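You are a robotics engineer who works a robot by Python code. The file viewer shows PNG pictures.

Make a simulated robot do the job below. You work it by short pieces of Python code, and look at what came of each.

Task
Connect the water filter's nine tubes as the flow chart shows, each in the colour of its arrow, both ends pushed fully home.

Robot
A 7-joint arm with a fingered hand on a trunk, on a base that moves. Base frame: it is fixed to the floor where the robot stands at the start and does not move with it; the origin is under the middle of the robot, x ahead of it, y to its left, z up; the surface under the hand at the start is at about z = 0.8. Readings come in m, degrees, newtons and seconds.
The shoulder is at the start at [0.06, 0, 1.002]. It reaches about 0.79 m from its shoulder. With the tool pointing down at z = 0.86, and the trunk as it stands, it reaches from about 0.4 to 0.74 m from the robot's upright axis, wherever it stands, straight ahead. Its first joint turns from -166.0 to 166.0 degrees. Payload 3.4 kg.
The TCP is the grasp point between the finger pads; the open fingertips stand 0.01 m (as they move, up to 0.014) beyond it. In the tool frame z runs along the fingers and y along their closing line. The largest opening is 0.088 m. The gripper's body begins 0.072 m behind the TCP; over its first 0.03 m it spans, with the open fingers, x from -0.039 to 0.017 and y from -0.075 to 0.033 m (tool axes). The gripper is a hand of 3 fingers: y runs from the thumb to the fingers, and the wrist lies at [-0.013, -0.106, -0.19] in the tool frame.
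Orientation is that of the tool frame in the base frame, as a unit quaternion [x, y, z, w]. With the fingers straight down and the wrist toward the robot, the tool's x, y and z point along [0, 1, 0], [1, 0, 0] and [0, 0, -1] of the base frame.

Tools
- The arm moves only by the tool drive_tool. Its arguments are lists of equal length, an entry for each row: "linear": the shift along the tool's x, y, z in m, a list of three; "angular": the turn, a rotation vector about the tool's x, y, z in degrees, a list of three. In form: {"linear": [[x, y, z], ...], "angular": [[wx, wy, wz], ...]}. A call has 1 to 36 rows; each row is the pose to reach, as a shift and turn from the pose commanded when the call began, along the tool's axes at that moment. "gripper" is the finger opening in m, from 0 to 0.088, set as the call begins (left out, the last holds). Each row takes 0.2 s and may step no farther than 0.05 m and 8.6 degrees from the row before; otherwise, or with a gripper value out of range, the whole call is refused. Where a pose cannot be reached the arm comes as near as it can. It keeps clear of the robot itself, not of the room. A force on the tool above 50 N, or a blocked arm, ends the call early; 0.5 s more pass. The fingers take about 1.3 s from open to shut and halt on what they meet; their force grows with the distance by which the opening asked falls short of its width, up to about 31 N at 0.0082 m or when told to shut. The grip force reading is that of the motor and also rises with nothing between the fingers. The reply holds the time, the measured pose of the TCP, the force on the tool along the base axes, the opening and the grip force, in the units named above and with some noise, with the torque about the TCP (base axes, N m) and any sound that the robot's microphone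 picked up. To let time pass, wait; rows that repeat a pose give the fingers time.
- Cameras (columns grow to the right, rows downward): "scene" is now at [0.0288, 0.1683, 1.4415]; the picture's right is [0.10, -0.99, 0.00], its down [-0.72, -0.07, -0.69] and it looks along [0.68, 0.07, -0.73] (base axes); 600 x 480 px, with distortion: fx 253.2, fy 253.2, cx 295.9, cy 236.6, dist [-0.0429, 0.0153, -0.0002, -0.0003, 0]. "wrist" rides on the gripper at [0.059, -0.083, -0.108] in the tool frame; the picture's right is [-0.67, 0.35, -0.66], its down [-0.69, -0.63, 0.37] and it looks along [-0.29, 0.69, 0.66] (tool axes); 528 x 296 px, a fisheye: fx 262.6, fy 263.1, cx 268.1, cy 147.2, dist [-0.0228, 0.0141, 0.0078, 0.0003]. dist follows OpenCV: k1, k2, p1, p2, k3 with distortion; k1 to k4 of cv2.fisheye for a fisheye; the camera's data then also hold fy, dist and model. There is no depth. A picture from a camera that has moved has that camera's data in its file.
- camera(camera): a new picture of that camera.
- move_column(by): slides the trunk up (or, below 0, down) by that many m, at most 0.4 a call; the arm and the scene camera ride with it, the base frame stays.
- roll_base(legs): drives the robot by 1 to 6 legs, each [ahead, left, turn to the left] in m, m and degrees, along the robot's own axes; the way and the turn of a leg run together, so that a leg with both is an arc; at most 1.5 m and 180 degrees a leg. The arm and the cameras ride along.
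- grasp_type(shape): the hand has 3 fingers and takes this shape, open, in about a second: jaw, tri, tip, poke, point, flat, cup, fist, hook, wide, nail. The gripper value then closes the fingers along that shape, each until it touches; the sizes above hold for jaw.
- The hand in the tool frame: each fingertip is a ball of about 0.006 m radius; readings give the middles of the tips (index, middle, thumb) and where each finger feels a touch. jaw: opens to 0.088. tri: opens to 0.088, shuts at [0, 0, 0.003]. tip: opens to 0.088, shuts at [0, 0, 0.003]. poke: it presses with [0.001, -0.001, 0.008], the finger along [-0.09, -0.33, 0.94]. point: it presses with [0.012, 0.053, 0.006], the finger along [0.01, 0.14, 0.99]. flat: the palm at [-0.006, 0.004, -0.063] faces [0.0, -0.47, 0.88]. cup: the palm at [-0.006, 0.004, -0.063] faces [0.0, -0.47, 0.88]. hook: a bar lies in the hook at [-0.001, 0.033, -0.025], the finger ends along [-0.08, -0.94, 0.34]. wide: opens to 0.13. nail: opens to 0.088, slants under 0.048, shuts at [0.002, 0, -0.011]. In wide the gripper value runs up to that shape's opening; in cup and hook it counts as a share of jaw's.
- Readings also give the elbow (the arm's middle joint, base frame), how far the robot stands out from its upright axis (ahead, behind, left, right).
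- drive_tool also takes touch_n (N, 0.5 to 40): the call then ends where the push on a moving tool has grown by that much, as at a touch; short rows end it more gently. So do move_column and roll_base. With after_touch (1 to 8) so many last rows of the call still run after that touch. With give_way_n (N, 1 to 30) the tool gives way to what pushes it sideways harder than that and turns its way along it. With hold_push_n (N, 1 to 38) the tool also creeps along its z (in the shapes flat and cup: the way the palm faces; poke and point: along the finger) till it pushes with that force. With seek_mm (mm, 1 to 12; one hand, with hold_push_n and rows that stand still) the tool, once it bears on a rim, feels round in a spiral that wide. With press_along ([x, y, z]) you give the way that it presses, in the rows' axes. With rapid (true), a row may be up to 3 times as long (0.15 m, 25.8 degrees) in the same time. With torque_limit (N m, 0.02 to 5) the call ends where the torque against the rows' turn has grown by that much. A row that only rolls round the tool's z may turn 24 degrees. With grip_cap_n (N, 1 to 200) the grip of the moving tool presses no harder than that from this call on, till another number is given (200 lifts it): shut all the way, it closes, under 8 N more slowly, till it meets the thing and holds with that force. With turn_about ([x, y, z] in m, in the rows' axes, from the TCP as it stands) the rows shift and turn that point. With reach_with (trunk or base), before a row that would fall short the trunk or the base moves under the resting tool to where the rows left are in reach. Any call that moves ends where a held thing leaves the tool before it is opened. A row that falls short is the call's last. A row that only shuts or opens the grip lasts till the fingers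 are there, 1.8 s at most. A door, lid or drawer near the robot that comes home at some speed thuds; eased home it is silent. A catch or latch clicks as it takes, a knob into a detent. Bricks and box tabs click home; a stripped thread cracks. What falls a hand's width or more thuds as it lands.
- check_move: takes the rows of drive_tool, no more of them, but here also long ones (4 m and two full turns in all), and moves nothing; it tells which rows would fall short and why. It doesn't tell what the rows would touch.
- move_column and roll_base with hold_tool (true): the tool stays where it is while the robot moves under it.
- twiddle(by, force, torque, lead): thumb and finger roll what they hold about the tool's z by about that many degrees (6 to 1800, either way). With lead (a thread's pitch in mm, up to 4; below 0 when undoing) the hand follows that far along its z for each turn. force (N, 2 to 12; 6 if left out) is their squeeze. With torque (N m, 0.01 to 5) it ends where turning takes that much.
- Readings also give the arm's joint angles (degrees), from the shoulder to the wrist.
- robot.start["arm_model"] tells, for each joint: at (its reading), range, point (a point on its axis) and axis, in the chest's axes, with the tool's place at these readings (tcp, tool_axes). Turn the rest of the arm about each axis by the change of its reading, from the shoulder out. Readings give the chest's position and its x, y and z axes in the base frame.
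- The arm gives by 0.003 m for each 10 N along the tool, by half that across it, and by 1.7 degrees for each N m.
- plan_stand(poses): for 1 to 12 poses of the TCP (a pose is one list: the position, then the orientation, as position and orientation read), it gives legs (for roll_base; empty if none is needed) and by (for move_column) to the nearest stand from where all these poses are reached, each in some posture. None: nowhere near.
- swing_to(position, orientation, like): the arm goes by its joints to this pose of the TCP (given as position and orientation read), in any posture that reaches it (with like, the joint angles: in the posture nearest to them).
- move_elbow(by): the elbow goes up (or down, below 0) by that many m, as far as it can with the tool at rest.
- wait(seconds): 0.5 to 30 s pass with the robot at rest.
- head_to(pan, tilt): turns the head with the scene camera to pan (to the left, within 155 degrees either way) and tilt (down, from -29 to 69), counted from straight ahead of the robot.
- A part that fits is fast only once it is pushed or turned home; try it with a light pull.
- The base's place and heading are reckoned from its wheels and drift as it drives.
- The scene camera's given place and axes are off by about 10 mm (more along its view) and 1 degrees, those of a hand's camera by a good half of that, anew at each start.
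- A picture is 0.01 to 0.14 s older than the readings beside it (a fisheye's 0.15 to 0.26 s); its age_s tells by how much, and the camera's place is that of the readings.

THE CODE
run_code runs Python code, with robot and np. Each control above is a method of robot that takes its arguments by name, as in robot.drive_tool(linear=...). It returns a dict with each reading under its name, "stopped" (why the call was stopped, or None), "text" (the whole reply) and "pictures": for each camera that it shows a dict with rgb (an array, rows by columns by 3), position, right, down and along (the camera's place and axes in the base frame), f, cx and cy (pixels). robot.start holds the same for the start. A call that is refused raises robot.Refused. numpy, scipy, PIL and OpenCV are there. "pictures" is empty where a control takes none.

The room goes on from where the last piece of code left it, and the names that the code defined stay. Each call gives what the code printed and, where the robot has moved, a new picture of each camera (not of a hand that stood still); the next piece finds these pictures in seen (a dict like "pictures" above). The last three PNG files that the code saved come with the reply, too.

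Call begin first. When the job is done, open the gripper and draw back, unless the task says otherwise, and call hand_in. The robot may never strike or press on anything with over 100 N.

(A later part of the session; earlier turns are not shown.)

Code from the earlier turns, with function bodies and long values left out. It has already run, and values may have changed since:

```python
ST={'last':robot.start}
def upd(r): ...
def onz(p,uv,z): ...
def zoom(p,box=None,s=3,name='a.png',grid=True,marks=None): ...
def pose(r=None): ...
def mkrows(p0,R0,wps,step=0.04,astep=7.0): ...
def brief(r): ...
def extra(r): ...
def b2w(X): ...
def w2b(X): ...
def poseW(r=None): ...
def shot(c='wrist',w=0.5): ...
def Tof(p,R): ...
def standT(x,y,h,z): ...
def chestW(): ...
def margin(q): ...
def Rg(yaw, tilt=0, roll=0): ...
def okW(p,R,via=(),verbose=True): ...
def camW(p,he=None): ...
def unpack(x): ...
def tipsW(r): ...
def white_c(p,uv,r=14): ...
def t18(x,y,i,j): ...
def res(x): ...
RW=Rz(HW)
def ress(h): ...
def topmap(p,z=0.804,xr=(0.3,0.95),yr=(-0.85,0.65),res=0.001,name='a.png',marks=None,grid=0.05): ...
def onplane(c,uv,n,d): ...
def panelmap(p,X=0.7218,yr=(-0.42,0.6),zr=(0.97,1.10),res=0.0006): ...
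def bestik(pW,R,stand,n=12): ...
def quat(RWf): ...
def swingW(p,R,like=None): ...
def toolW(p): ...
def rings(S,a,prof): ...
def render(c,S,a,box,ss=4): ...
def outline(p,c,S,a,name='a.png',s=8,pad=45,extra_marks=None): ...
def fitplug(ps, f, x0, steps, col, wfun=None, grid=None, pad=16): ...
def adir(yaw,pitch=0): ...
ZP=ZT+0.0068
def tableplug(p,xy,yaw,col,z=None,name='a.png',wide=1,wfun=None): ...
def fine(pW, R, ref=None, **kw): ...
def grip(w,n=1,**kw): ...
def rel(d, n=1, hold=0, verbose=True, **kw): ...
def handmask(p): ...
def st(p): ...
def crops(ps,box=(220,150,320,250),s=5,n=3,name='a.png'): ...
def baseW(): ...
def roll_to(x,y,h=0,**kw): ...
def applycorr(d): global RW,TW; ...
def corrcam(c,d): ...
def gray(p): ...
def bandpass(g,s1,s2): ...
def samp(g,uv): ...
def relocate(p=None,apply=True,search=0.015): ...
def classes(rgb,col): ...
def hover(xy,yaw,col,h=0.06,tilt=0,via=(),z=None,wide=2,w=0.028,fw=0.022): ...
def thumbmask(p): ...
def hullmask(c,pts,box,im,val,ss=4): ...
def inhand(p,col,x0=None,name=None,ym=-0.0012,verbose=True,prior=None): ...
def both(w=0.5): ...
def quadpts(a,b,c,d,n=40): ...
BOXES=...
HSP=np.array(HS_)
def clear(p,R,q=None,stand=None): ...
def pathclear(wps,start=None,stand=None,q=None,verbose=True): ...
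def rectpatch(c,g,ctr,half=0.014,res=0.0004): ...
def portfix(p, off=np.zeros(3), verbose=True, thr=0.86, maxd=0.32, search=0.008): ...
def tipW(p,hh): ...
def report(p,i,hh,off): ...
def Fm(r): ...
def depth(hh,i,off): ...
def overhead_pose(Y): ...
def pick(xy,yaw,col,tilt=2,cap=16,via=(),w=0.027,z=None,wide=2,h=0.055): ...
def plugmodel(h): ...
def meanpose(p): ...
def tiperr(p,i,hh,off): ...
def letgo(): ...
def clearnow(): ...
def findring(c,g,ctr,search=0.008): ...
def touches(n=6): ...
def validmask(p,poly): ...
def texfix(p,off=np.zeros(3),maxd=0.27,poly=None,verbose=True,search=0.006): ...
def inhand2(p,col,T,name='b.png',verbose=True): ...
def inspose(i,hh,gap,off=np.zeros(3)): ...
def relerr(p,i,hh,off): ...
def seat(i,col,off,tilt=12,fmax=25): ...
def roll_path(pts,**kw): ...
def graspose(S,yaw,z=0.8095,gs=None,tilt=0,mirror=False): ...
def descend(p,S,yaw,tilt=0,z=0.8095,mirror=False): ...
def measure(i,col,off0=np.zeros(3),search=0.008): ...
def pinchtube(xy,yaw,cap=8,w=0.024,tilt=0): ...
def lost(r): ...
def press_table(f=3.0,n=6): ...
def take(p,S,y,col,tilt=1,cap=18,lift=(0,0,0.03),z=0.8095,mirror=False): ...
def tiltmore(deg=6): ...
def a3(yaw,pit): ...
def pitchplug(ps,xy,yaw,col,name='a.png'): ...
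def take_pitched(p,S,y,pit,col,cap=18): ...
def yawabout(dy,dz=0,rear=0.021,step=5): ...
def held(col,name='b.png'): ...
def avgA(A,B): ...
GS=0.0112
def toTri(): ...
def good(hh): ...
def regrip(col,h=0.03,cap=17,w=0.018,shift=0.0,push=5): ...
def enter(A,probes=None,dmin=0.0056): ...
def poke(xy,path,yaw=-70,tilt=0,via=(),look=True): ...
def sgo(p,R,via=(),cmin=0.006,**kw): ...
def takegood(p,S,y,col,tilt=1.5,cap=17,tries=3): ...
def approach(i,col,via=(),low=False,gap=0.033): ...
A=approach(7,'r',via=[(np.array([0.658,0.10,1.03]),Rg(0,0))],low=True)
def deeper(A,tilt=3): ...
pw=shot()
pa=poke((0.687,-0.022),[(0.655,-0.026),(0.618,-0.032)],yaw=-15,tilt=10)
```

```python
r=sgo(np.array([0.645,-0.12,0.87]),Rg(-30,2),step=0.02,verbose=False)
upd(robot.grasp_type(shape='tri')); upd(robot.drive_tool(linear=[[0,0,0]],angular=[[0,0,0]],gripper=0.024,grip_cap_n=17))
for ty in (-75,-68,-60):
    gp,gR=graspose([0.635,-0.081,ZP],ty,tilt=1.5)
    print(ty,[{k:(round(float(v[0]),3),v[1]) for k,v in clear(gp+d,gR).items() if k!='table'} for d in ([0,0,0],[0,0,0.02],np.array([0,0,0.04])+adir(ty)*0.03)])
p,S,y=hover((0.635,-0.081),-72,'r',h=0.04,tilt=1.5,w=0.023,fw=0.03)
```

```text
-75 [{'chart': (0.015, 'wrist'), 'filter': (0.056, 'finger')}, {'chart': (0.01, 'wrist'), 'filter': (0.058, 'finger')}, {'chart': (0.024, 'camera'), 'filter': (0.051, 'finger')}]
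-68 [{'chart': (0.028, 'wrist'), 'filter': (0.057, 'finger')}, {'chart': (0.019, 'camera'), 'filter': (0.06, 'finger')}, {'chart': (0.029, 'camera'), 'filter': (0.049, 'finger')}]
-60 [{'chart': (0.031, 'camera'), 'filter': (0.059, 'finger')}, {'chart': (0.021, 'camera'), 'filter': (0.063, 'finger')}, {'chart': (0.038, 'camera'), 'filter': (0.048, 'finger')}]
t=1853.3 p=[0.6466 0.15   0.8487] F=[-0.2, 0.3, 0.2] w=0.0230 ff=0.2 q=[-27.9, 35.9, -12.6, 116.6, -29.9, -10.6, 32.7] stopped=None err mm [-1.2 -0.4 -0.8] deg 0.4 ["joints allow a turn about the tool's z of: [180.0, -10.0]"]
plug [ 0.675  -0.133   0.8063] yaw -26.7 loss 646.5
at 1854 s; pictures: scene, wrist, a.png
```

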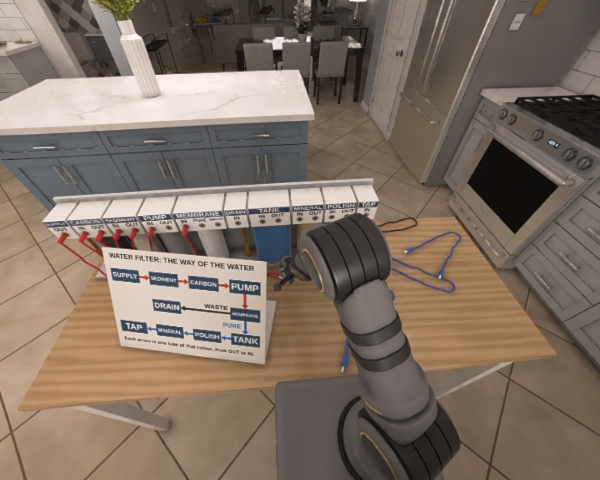

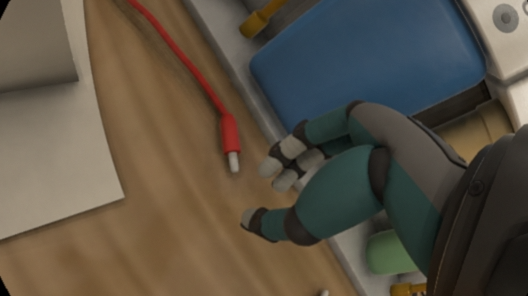

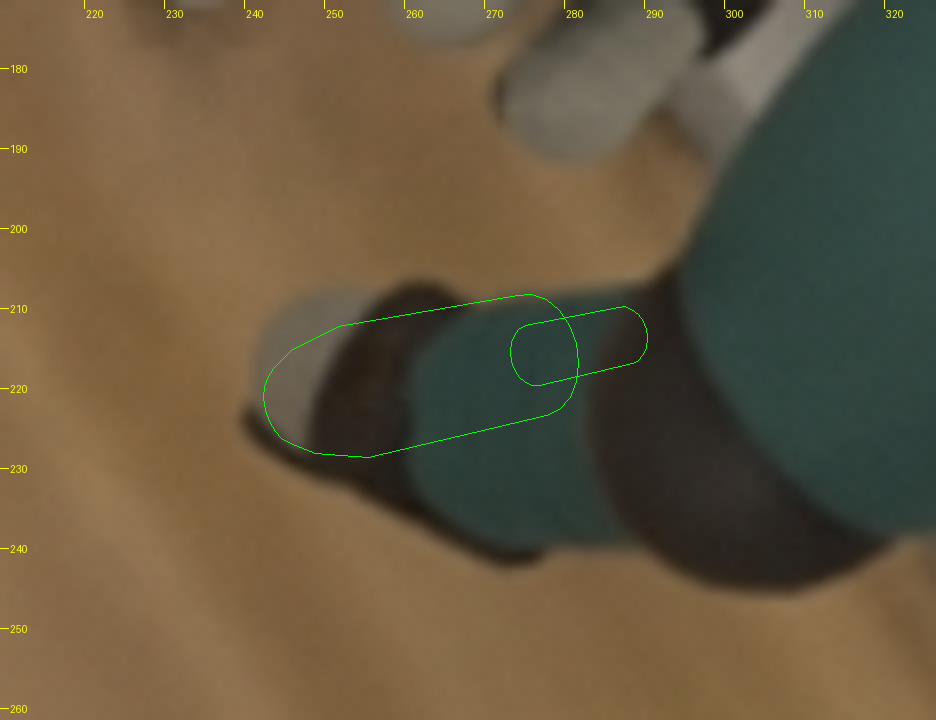

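```python
P=onz(camW(p),np.array([[228,115.],[233,152],[235,171]]),0.806); d=P[2]-P[0]; y0=np.degrees(np.arctan2(d[1],d[0])); print(P,y0)
p=shot(); S,y=tableplug(p,P[1][:2],y0,'r',wide=2,wfun=handmask)
for ty in (-95,-88,-80):
    Sg=S-adir(y)*GS+adir(ty)*GS; gp,gR=graspose(Sg,ty,tilt=1.5)
    print(ty,[{k:(round(float(v[0]),3),v[1]) for k,v in clear(gp+d,gR).items() if k!='table'} for d in ([0,0,0],[0,0,0.02])])
```

```text
[[ 0.6891 -0.0408  0.806 ]
 [ 0.6724 -0.0693  0.806 ]
 [ 0.6638 -0.0825  0.806 ]] -121.24776393787711
plug [ 0.6716 -0.0685  0.8063] yaw -118.5 loss 277.5
-95 [{'chart': (0.007, 'wrist'), 'filter': (0.013, 'finger')}, {'chart': (-0.003, 'wrist'), 'filter': (0.013, 'finger')}]
-88 [{'chart': (0.012, 'wrist'), 'filter': (0.014, 'finger')}, {'chart': (0.002, 'wrist'), 'filter': (0.014, 'finger')}]
-80 [{'chart': (0.021, 'wrist'), 'filter': (0.013, 'finger')}, {'chart': (0.012, 'wrist'), 'filter': (0.013, 'finger')}]
at 1854 s; pictures: scene, wrist, a.png
```

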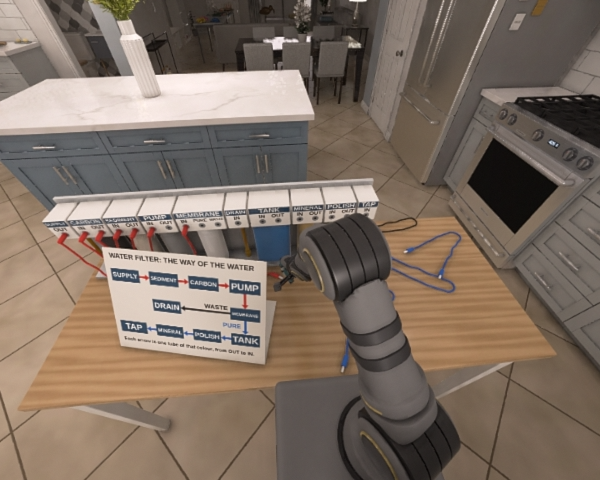

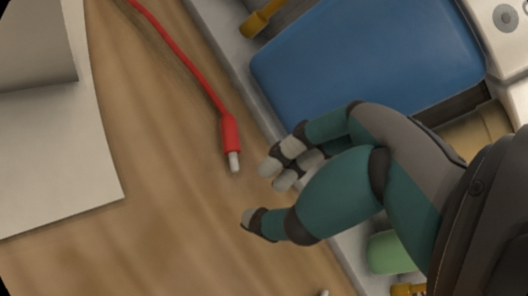

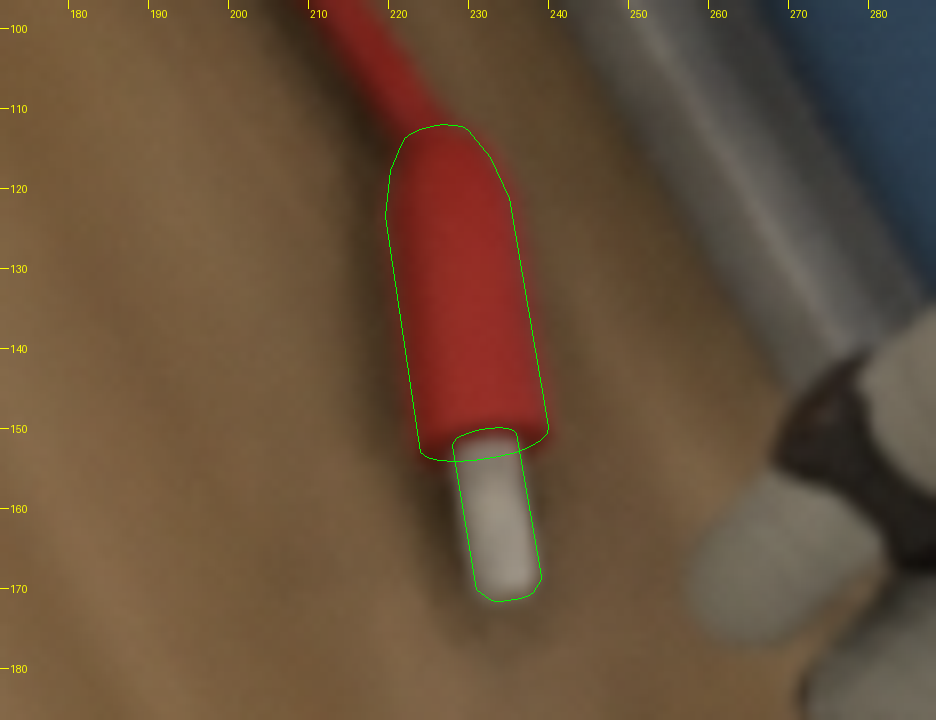

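```python
ty=-80
Sg=S-adir(y)*0.012+adir(ty)*0.012+adir(ty+90)*0.002
grip(0.029,1)
gp,gR=graspose(Sg,ty,tilt=1.5,gs=0.012); pathclear([(gp+[0,0,0.013],gR),(gp,gR)])
GS=0.012; descend(p,Sg,ty,tilt=1.5); GS=0.0112
press_table(2.5)
r=upd(robot.drive_tool(linear=[[0,0,0]]*3,angular=[[0,0,0]]*3,gripper=0.0,grip_cap_n=16,hold_push_n=4))
rel([0,0,0.008],2,verbose=False)
hh=held('r'); good(hh)
```

```text
t=1854.9 p=[0.6465 0.1498 0.8484] F=[-1.3, 0.6, -0.1] w=0.0278 ff=0.1 q=[-27.9, 35.9, -12.6, 116.7, -29.9, -10.6, 32.7] stopped=None [[0.0061, 0.0204, 0.0032], [-0.0076, 0.0204, 0.0032], [-0.0001, -0.021, 0.0026]] ['mean force: [-0.12, -0.09, 0.18]', "joints allow a turn about the tool's z of: [180.0, -10.0]"]
clear {'chart': (np.float64(-0.009), 'forearm', [0.68, -0.06, 0.82]), 'filter': (np.float64(0.011), 'finger', [0.68, -0.06, 0.82]), 'table': (np.float64(0.015), 'thumb', [0.68, -0.06, 0.81])} ik err 0.000 margin 35 [-39.  51. -19. 100. -17.  -5.  38.]
  lateral err [0.9 1. ] h 0.0113
t=1858.2 W=[ 0.6765 -0.0597  0.8197] F=[-7.9 -1.2  0.4] w=0.0288 ff=0.0 ['touch: [-, [-0.0083, 0.0491, -0.0278], -]', "stopped in row 2: the force on the tool changed by as much as was asked; the commanded pose now lies on the row's line, as far along as the tool got"]
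  on table z 0.8193 Fz 3.3 [None, [-0.0092, 0.0496, -0.0282], None]
  t=1866.2 w=0.0002 ff=16.1 ti
  NOT HELD by three fingers
  GRIP DOUBTFUL
at 1866 s; pictures: scene, wrist, b.png
```

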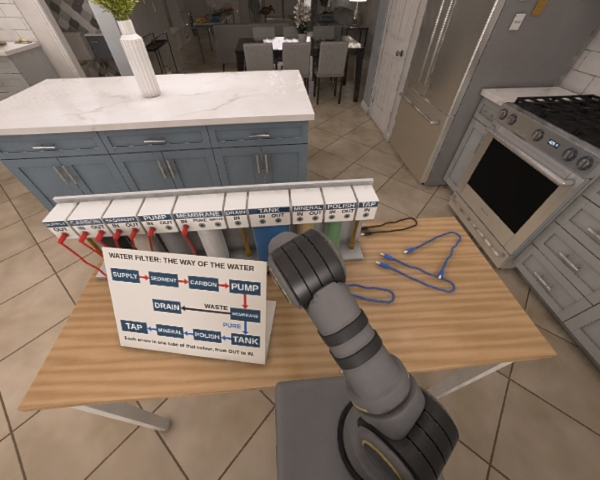

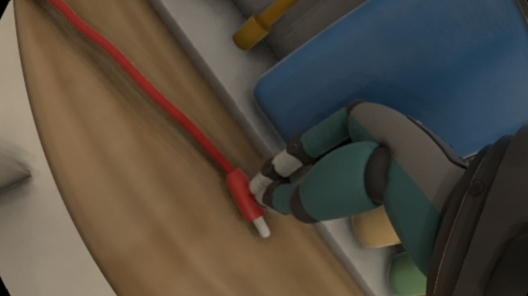

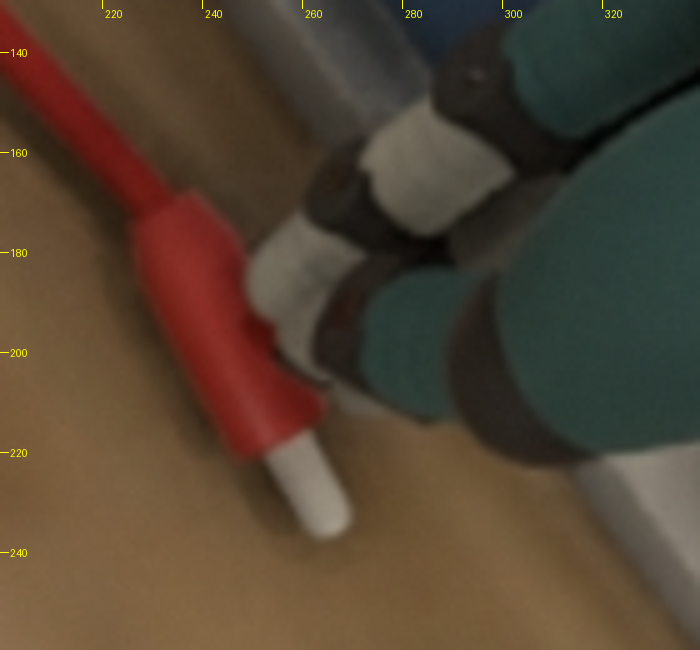

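```python
r=rel([-0.008,-0.06,0.02],5,touch_n=4)
HSP[3]=[0.008,0.037,-0.027,0.009]; HSP[4]=[-0.008,0.037,-0.027,0.009]; HSP[5]=[0.008,0.037,-0.05,0.010]; HSP[6]=[-0.008,0.037,-0.05,0.010]
BOXES['cans']=([0.726,-0.36,0.8],[0.83,0.56,1.0])
r=sgo(np.array([0.645,-0.17,0.90]),Rg(-25,3),step=0.02,verbose=False)
print(ST['last']['joint angles'],b2w(np.array(ST['last']['elbow'])))
r=upd(robot.move_elbow(by=-0.08)); print(r['joint angles'],b2w(np.array(r['elbow'])),r['stopped'])
```

```text
t=1869.2 W=[ 0.6711 -0.1188  0.8433] F=[-0.7  0.3 -0.9] w=0.0002 ff=16.0 []
[58.7, 72.4, 75.7, 103.8, -55.3, 39.0, -37.8] [ 0.3564 -0.4335  1.1741]
[61.4, 87.7, 88.8, 104.0, -73.7, 53.5, -28.9] [ 0.3515 -0.4529  1.0988] None
at 1873 s; pictures: scene, wrist
```

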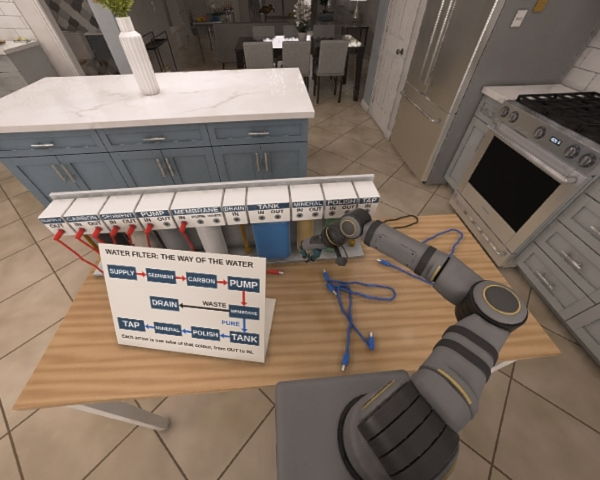

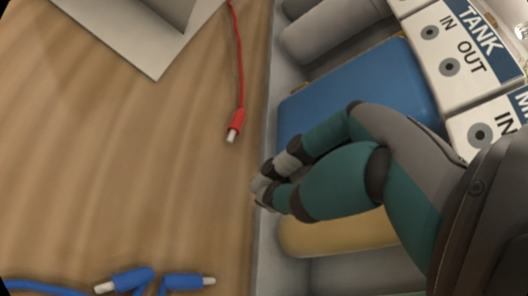

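```python
pw=shot(); P=onz(camW(pw),np.array([[240.5,109.],[233.5,131],[230,141]]),0.806); d=P[2]-P[0]; y0=np.degrees(np.arctan2(d[1],d[0])); print(P,y0)
roll_to(0.14,-0.36,0,hold_tool=True)
ps=relocate()
grip(0.019,2)
gp,gR=graspose(P[1],-78,tilt=1.5)
hp=gp+[-0.012,-0.035,0.04]
pathclear([(hp,gR),(gp+[-0.003,0,0.013],gR),(gp+[-0.003,0,0],gR)])
r=sgo(hp,gR,step=0.02,hold=1)
p=shot(); S,y=tableplug(p,P[1][:2],y0,'r',wide=2,wfun=handmask)
```

```text
[[ 0.6852 -0.0341  0.806 ]
 [ 0.6799 -0.068   0.806 ]
 [ 0.6772 -0.0821  0.806 ]] -99.47849211412958
base [ 0.1399 -0.3579  0.1925] stopped None [] w 0.0002
relocate [ 0.0012  0.0015 -0.06  ] scores [0.69 0.43 0.94 0.98 0.97 0.95 0.92 0.94 0.94 0.9  0.88 0.92]
base [ 0.1407 -0.356   0.1379]
t=1878.4 p=[0.677  0.0883 0.9008] F=[-0.4, -0.2, -0.4] w=0.0194 ff=0.0 q=[43.1, 83.6, 85.0, 101.8, -82.4, 46.6, -9.1] stopped=None [[0.0069, 0.0156, 0.0031], [-0.008, 0.0158, 0.0027], [0.0006, -0.0164, 0.0018]] ['mean force: [0.31, -0.07, -0.06]', "joints allow a turn about the tool's z of: [190.0, -100.0]"]
clear {'chart': (np.float64(0.015), 'wrist', [0.67, -0.06, 0.82]), 'filter': (np.float64(0.004), 'finger', [0.67, -0.06, 0.81]), 'table': (np.float64(0.015), 'thumb', [0.67, -0.06, 0.81])} ik err 0.000 margin 33 [   8.   85.   68.   85. -122.   58.   80.]
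t=1881.2 p=[0.6701 0.1663 0.849 ] F=[0.0, -0.1, -0.1] w=0.0194 ff=0.0 q=[16.7, 79.2, 72.3, 95.0, -119.1, 60.7, 78.9] stopped=None err mm [ 2.4  1.8 -0.5] deg 0.2 ["joints allow a turn about the tool's z of: [90.0, -110.0]"]
plug [ 0.6762 -0.0706  0.8063] yaw -101.6 loss 589.2
at 1882 s; pictures: scene, wrist, a.png
```

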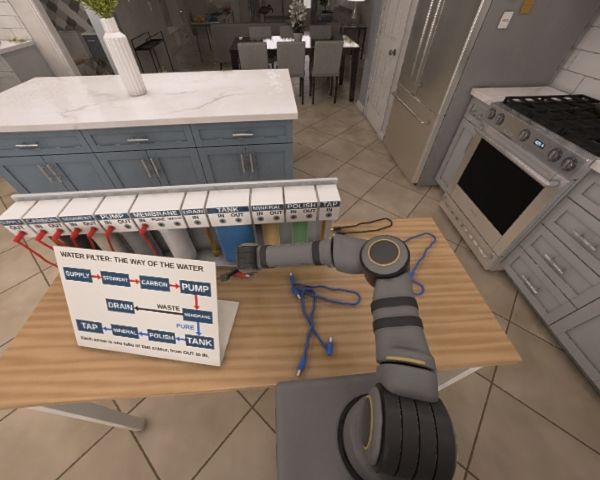

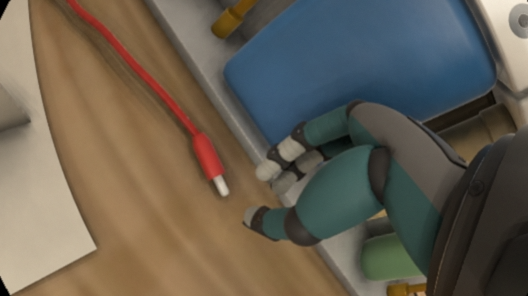

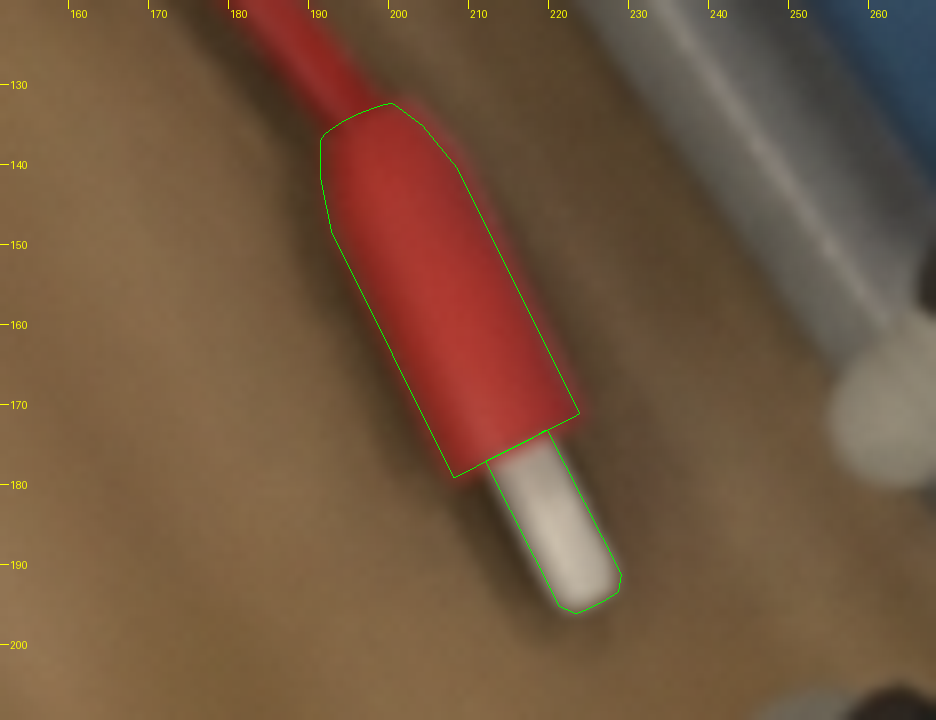

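```python
ty=-80
G=S-adir(y)*0.012-adir(ty+90)*0.003; gp=np.array([G[0],G[1],0.8095]); gR=Rg(ty,1.5)
fine(gp+[-0.004,0,0.016],gR,p,step=0.012,hold=1,verbose=False,touch_n=4)
p2=shot(); e=gp-(toolW(p2)[0]*0.6+poseW(p2['r'])[0]*0.4); print((e*1000).round(1))
r=rel([e[0],e[1],-0.002],2,touch_n=2.5)
r=rel([0,0,e[2]+0.002-0.005],7,touch_n=2.0)
pw=shot(); zoom(pw,(180,110,340,260),s=5,name='a.png')
```

```text
[  4.6   0.3 -15.7]
t=1885.4 W=[ 0.6763 -0.0587  0.8224] F=[-0.   0.2  1. ] w=0.0194 ff=0.0 []
t=1886.7 W=[ 0.6751 -0.0595  0.8182] F=[ 0.9 -0.1  0.8] w=0.0197 ff=0.0 ['touch: [[0.0089, 0.0124, 0.0069], -, -]', "stopped in row 4: the force on the tool changed by as much as was asked; the commanded pose now lies on the row's line, as far along as the tool got"]
at 1887 s; pictures: scene, wrist, a.png
```

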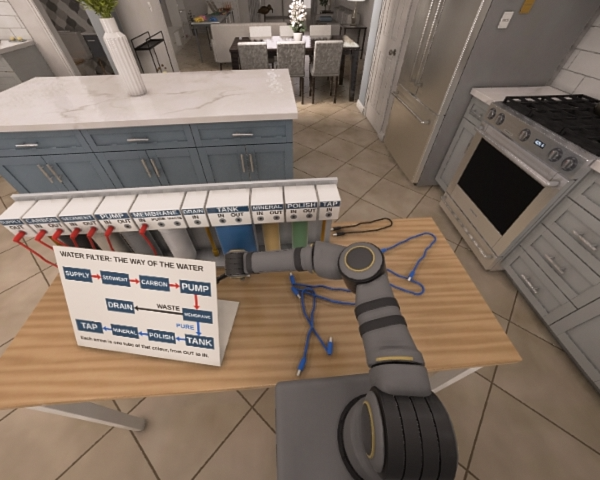

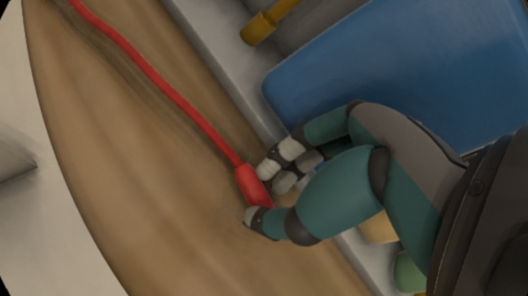

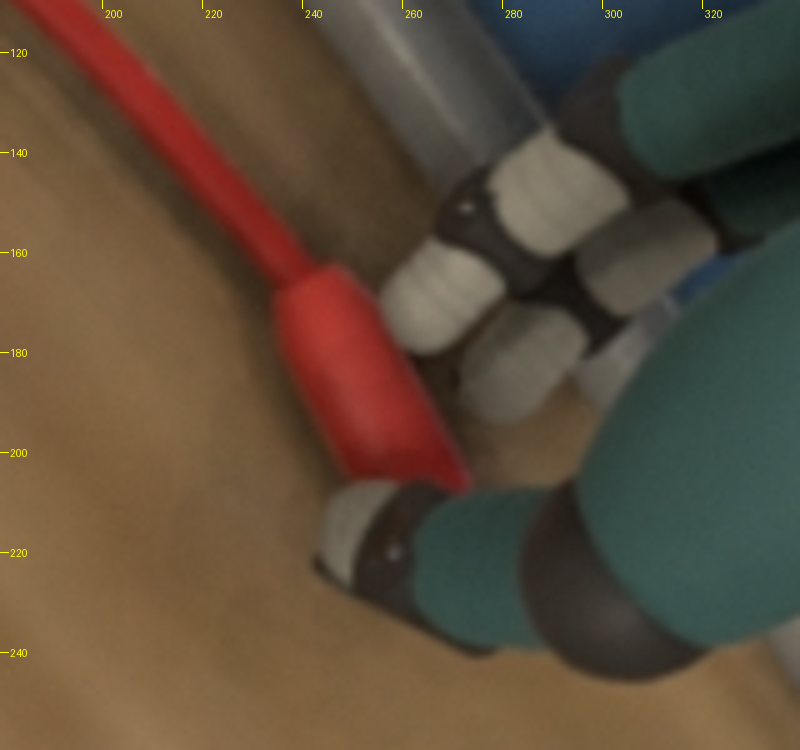

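```python
pr,Rr=poseW()
r=sgo(np.array([pr[0]-0.006,pr[1]-0.001,0.8125]),Rg(-79,1.5),step=0.002,touch_n=4,verbose=True)
r=sgo(np.array([pr[0]-0.018,pr[1]-0.004,0.8115]),Rg(-74,1.5),step=0.004,astep=2,touch_n=4,verbose=True)
press_table(2.5)
pw=shot(); zoom(pw,(180,110,340,260),s=5,name='a.png')
r=upd(robot.drive_tool(linear=[[0,0,0]]*3,angular=[[0,0,0]]*3,gripper=0.0,grip_cap_n=17,hold_push_n=5))
rel([0,-0.004,0.012],2,verbose=False)
hh=held('r'); good(hh)
```

```text
t=1888.6 p=[0.6609 0.1947 0.8139] F=[-0.7, 0.0, -0.2] w=0.0197 ff=0.0 q=[8.7, 83.9, 69.2, 86.8, -122.0, 60.2, 81.9] stopped=None err mm [ 1.1 -0.3  1.4] deg 0.4 ["joints allow a turn about the tool's z of: [70.0, -100.0]"]
t=1889.9 p=[0.6496 0.1881 0.8098] F=[0.3, 0.6, 0.1] w=0.0197 ff=0.2 q=[11.5, 83.1, 68.4, 91.7, -123.3, 57.0, 80.3] stopped=None err mm [-0.1  0.2 -1.7] deg 0.1 ['touch: [[0.0103, 0.0151, 0.0093], -, -]', "joints allow a turn about the tool's z of: [80.0, -100.0]"]
  on table z 0.8098 Fz 4.7 [[0.0108, 0.0146, 0.0098], None, None]
  t=1898.5 w=0.0063 ff=16.4 ti
  in hand: shoulder -13.0 z 4.1 pitch -4.2 kink 20 | touch y -1.1 z 3.2 yaw 6.4 pitch -5.2 tip [-28.7  -4.3   1.6] loss 24
  GRIP DOUBTFUL
at 1899 s; pictures: scene, wrist, a.png, b.png
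```

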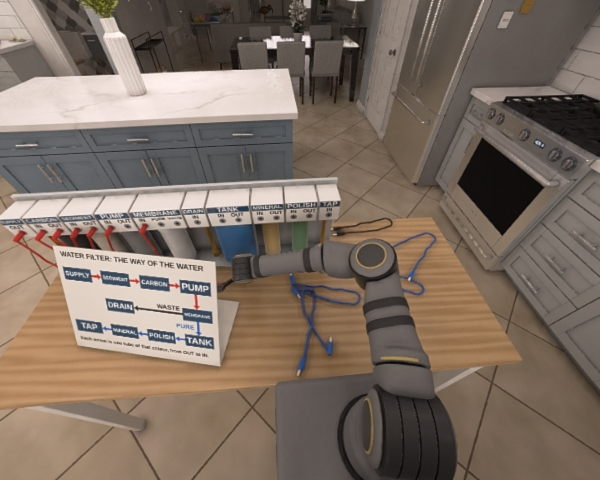

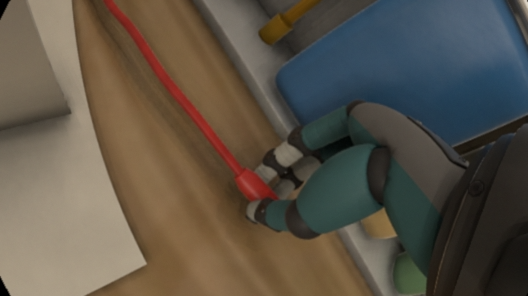

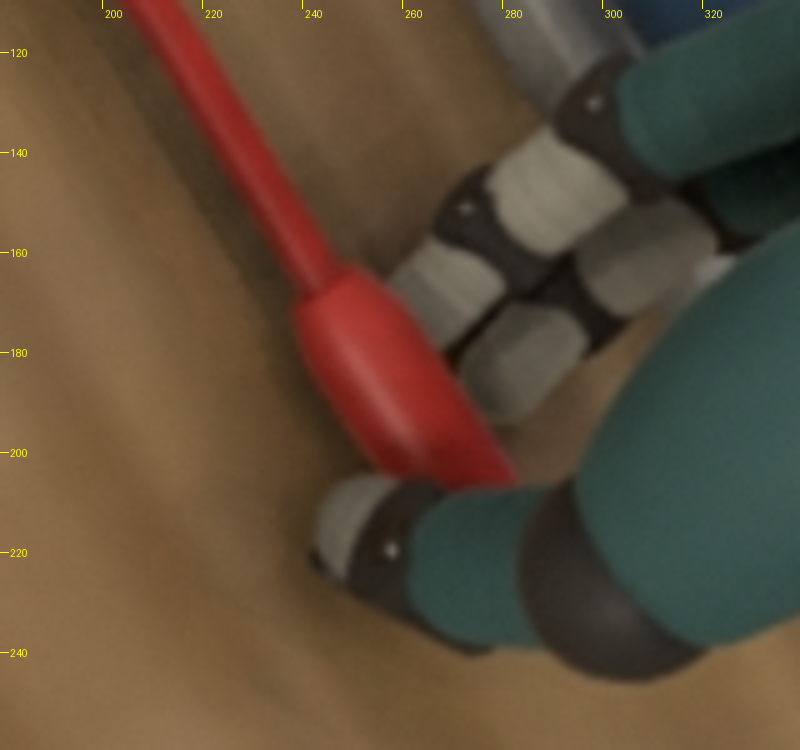

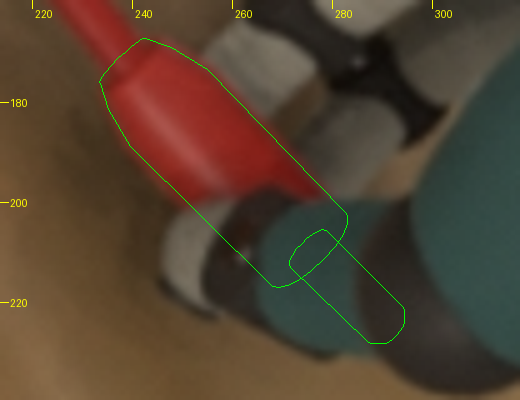

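```python
for k in range(3):
    hh=regrip('r',h=0.012,w=0.016,shift=float(np.clip(hh['x'][0]+0.0115,-0.003,0.003)))
    if hh is None or (good(hh) and ST['last']['width']>0.0078): break
print(poseW()[0])
```

```text
on table z 0.8101 Fz 3.2 [[0.0096, 0.0133, 0.0095], None, [0.0009, -0.0112, 0.0066]]
  closed w 0.0122 [[0.007, 0.0116, 0.0025], [-0.0065, 0.01, 0.0031], [-0.0004, -0.0105, 0.0017]]
  t=1910.4 w=0.0120 ff=16.8 ti
  in hand: shoulder -11.8 z 3.5 pitch 5.2 kink 8 | touch y 0.9 z 2.4 yaw 4.1 pitch 9.1 tip [-27.7  -1.1   5. ] loss 24
  grip good
[ 0.6577 -0.0689  0.8188]
at 1910 s; pictures: scene, wrist, b.png
```

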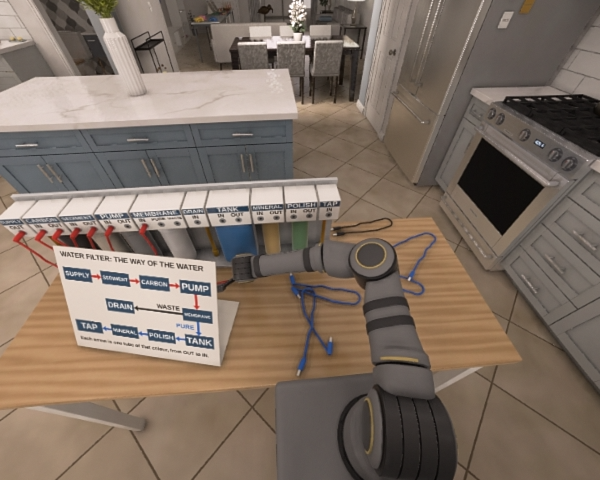

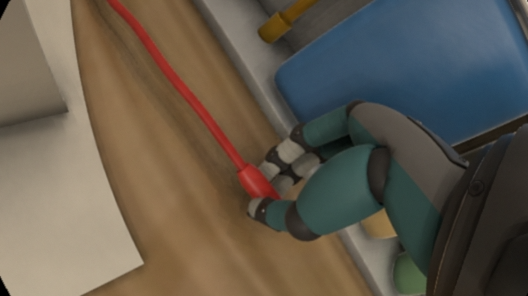

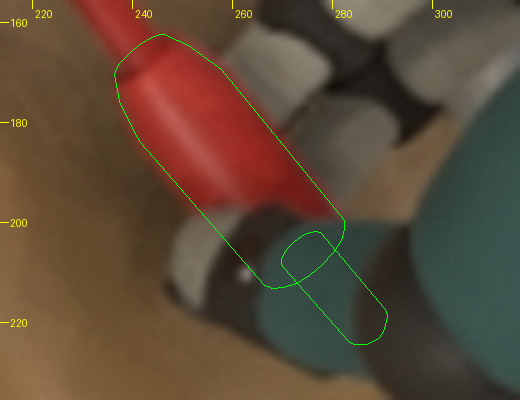

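```python
wp=[(np.array([0.652,-0.10,0.84]),Rg(-55,1.5)),(np.array([0.645,-0.11,0.93]),Rg(-25,2)),(np.array([0.645,-0.08,1.04]),Rg(0,2))]
pathclear(wp)
r=sgo(*wp[-1],via=wp[:-1],step=0.02,astep=7,hold=1)
hh=held('r'); good(hh)
```

```text
clear {'chart': (np.float64(0.043), 'camera', [0.65, -0.08, 0.83]), 'filter': (np.float64(0.025), 'finger', [0.65, -0.08, 0.83]), 'table': (np.float64(0.035), 'thumb', [0.65, -0.08, 0.83])} ik err 0.000 margin 39 [ 21.  76.  99.  73. -59.  71. -37.]
t=1913.9 p=[0.6429 0.1669 1.0395] F=[0.4, 0.2, -0.6] w=0.0125 ff=16.7 q=[20.8, 76.6, 99.3, 73.3, -59.2, 71.2, -37.5] stopped=None err mm [-1.3 -1.4 -0.5] deg 0.5 ['touch: [[0.0065, 0.0086, 0.0031], [-0.007, 0.0061, 0.002], [-0.001, -0.0066, 0.0022]]', "joints allow a turn about the tool's z of: [170.0, -40.0]"]
  t=1916.2 w=0.0126 ff=17.0 ti
  in hand: shoulder -14.3 z 5.3 pitch -23.0 kink 24 | touch y -0.6 z 2.3 yaw 1.4 pitch -7.9 tip [-28.9  -1.3  -5.4] loss 5
  GRIP DOUBTFUL
at 1916 s; pictures: scene, wrist, b.png
```

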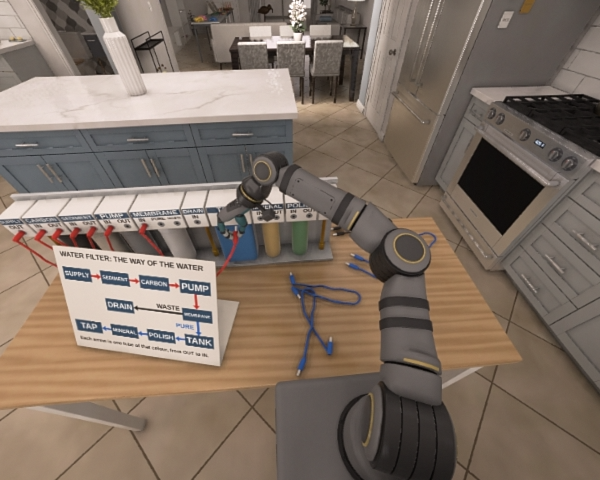

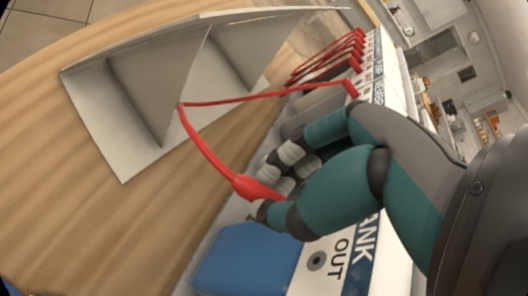

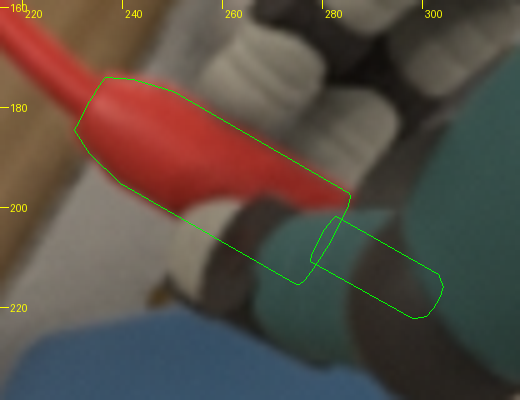

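```python
wp=[(np.array([0.645,-0.10,0.93]),Rg(-25,0)),(np.array([0.635,-0.09,0.83]),Rg(-50,-6))]
p0,R0=pose(); lin,ang=mkrows(p0,R0,[(w2b(a),RW@b) for a,b in wp],0.03,8)
r=upd(robot.drive_tool(linear=lin,angular=ang)); print(brief(r),extra(r))
r=rel([0,0,-0.02],6,touch_n=2.5)
hh=held('r')
```

```text
t=1918.6 p=[0.6372 0.1561 0.8316] F=[0.6, 0.4, -0.2] w=0.0119 ff=16.9 q=[25.9, 76.2, 67.8, 100.9, -104.8, 33.4, 49.6] stopped=None ['touch: [[0.0056, 0.0067, 0.0042], [-0.006, 0.007, 0.0019], [-0.0007, -0.0063, 0.0018]]', "joints allow a turn about the tool's z of: [130.0, -10.0]"]
t=1920.9 W=[ 0.6351 -0.088   0.8176] F=[-0.2 -0.7  1.1] w=0.0119 ff=16.7 ['touch: [[0.0044, 0.0061, 0.0043], [-0.0066, 0.0066, 0.0041], [-0.0011, -0.0063, 0.0022]]', "stopped in row 6: the force on the tool changed by as much as was asked; the commanded pose now lies on the row's line, as far along as the tool got"]
  t=1922.5 w=0.0114 ff=11.7 ti
  in hand: shoulder -13.6 z 7.7 pitch -15.2 kink 33 | touch y 0.3 z 3.8 yaw -0.2 pitch -17.3 tip [-29.    0.4  -0.6] loss 35
at 1923 s; pictures: scene, wrist, b.png
```

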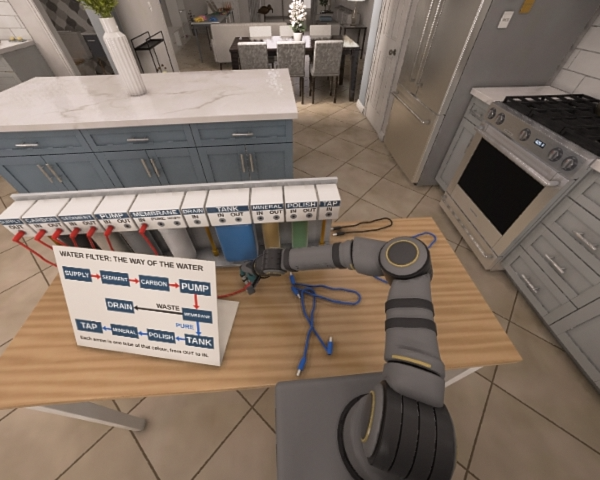

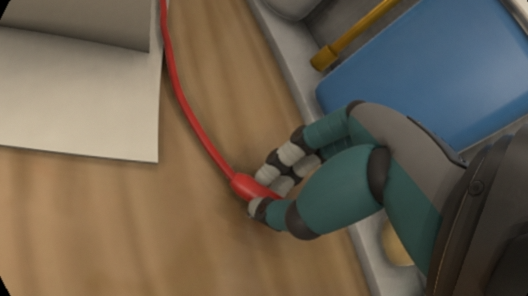

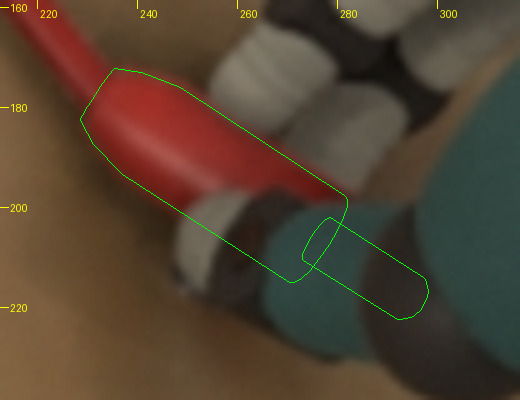

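```python
pr,Rr=poseW()
r=sgo(np.array([pr[0],pr[1],0.812]),Rg(-52,1.5),step=0.003,astep=3,gripper=0.020,touch_n=4)
pw=shot(); pt,Rt=toolW(pw); S0=pt+Rt@np.array([-0.012,0.002,0.003]); S,y=tableplug(pw,S0[:2],-60,'r',wfun=handmask); print('in tool',(Rt.T@(S-pt)*1000).round(1),pt)
```

```text
t=1923.8 p=[0.6371 0.1566 0.8101] F=[-0.5, 1.0, 0.6] w=0.0212 ff=0.1 q=[21.1, 76.1, 64.3, 101.6, -117.8, 38.6, 61.7] stopped=None err mm [-0.8 -0.2 -1.9] deg 0.2 ["joints allow a turn about the tool's z of: [130.0, -10.0]"]
plug [ 0.6359 -0.0972  0.8063] yaw -76.7 loss 455.0
in tool [-6.5 -3.8  4.9] [ 0.6348 -0.0897  0.811 ]
at 1924 s; pictures: scene, wrist, a.png
```

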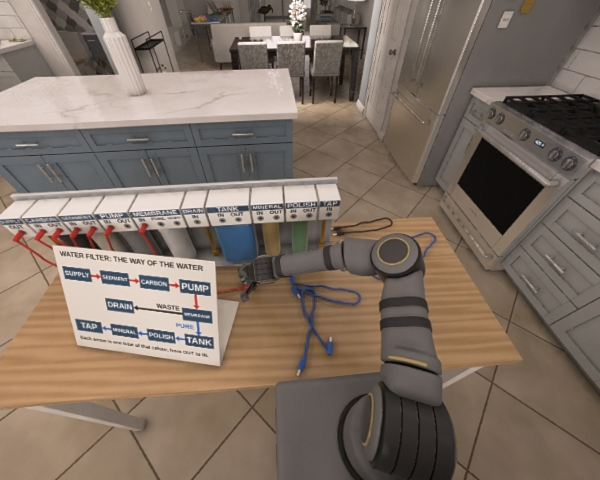

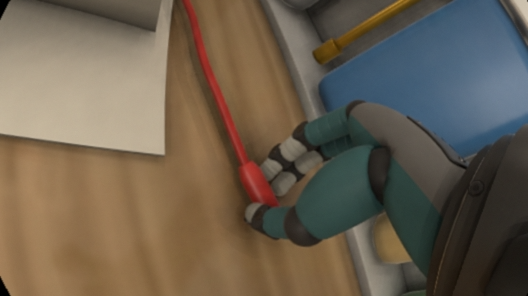

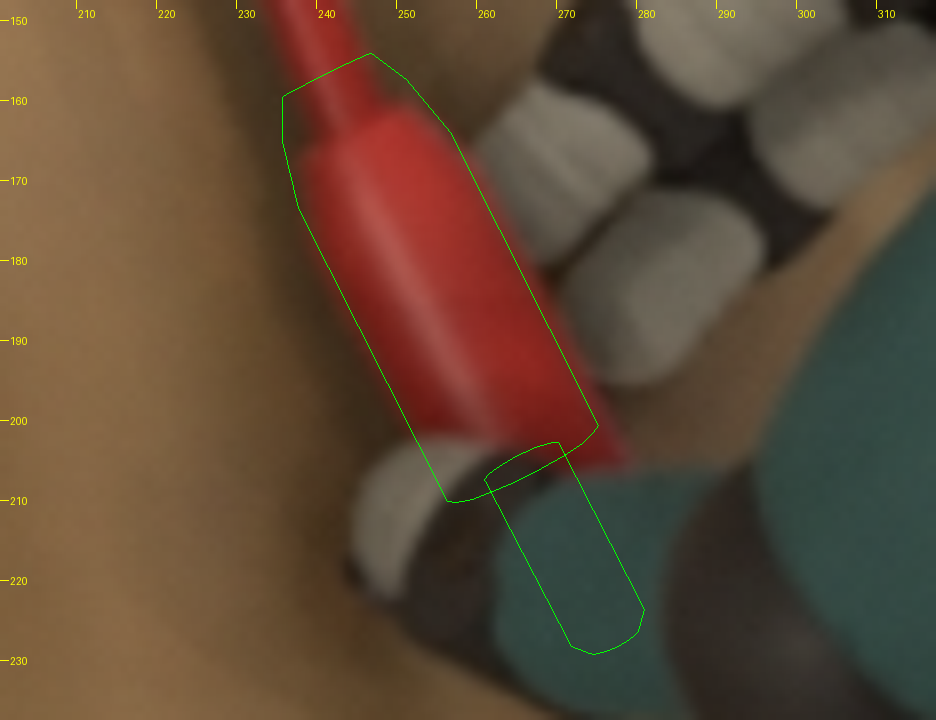

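```python
pr,Rr=poseW()
r=sgo(np.array([pr[0]+0.001,pr[1],0.8125]),Rg(-63,1.5),step=0.003,astep=3,gripper=0.024,verbose=False)
press_table()
r=upd(robot.drive_tool(linear=[[0,0,0]]*3,angular=[[0,0,0]]*3,gripper=0.0,grip_cap_n=18,hold_push_n=5)); print(r['width'],r['fingertips'])
rel([0,0,0.012],2,verbose=False); hh=held('r')
def firm(hh): return good(hh) and 0.0078<ST['last']['width']<0.0105
for k in range(3):
    if hh is None or firm(hh): break
    hh=regrip('r',h=0.012,w=0.021,cap=18,shift=float(np.clip(hh['x'][0]+0.0115,-0.003,0.003)))
```

```text
on table z 0.8096 Fz 4.4 [[0.0111, 0.0185, 0.0104], None, None]
0.009 [[0.0066, 0.0116, 0.0026], [-0.0079, 0.003, 0.0017], [-0.0004, -0.0121, 0.002]]
  t=1934.4 w=0.0046 ff=17.9 ti
  in hand: shoulder 4.8 z 6.4 pitch 22.4 kink -107 | touch y -0.6 z 3.7 yaw 6.9 pitch 19.1 tip [-10.7  -2.    8.1] loss 29
  GRIP DOUBTFUL
  on table z 0.8086 Fz 2.8 [[0.0101, 0.0132, 0.0076], None, [0.0, -0.004, 0.0024]]
  closed w 0.0043 [[0.008, 0.0061, 0.0029], [-0.008, 0.0006, -0.0001], [-0.0001, -0.0042, 0.0002]]
  t=1948.4 w=0.0000 ff=18.2 ti
  NOT HELD by three fingers
at 1948 s; pictures: scene, wrist, b.png
```

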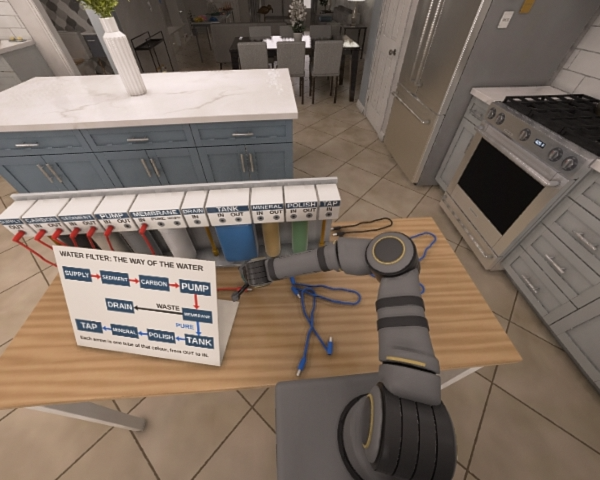

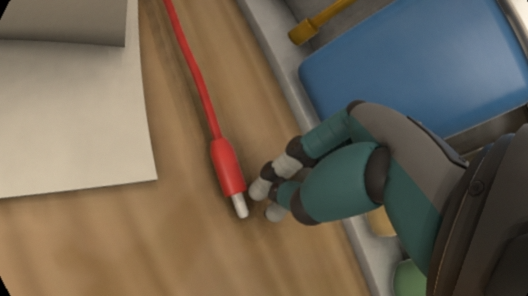

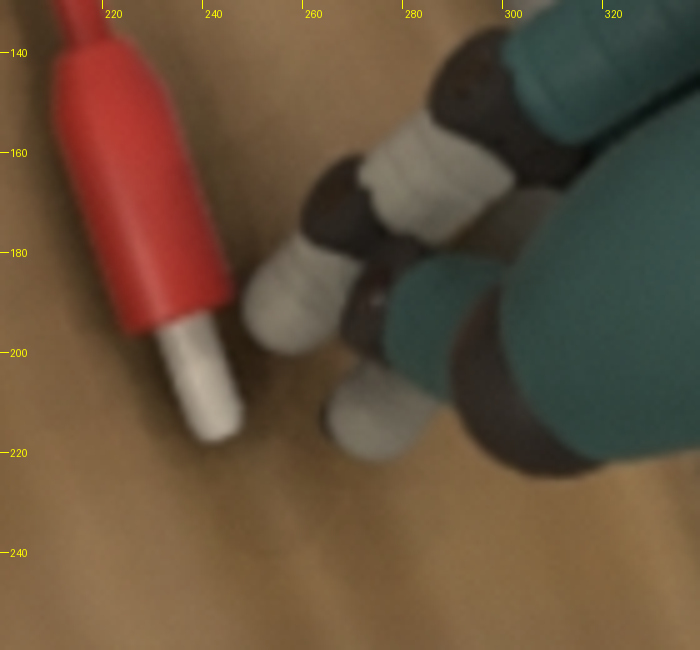

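```python
pw=shot(); P=onz(camW(pw),np.array([[219,139.],[235.5,193],[243,216]]),0.806); d=P[2]-P[0]; y0=np.degrees(np.arctan2(d[1],d[0])); print(P,y0)
r=rel([0.004,-0.012,0.025],3,gripper=0.023,verbose=False)
p=shot(w=1.0); S,y=tableplug(p,P[1][:2],y0,'r',wide=3,wfun=handmask)
for ty in (-85,-78,-70):
    Sg=S-adir(y)*GS+adir(ty)*GS; gp,gR=graspose(Sg,ty,tilt=1.5)
    print(ty,[{k:(round(float(v[0]),3),v[1]) for k,v in clear(gp+d,gR).items() if k!='table'} for d in ([0,0,0],[0,0,0.014])])
```

```text
[[ 0.6265 -0.0472  0.806 ]
 [ 0.6211 -0.0809  0.806 ]
 [ 0.6188 -0.095   0.806 ]] -99.22570359172903
plug [ 0.6206 -0.0794  0.8063] yaw -96.0 loss 277.9
-85 [{'chart': (-0.007, 'wrist'), 'filter': (0.057, 'finger')}, {'chart': (-0.009, 'wrist'), 'filter': (0.057, 'finger')}]
-78 [{'chart': (0.006, 'wrist'), 'filter': (0.057, 'finger')}, {'chart': (0.003, 'wrist'), 'filter': (0.057, 'finger')}]
-70 [{'chart': (0.02, 'wrist'), 'filter': (0.057, 'finger')}, {'chart': (0.014, 'camera'), 'filter': (0.057, 'finger')}]
at 1951 s; pictures: scene, wrist, a.png
```

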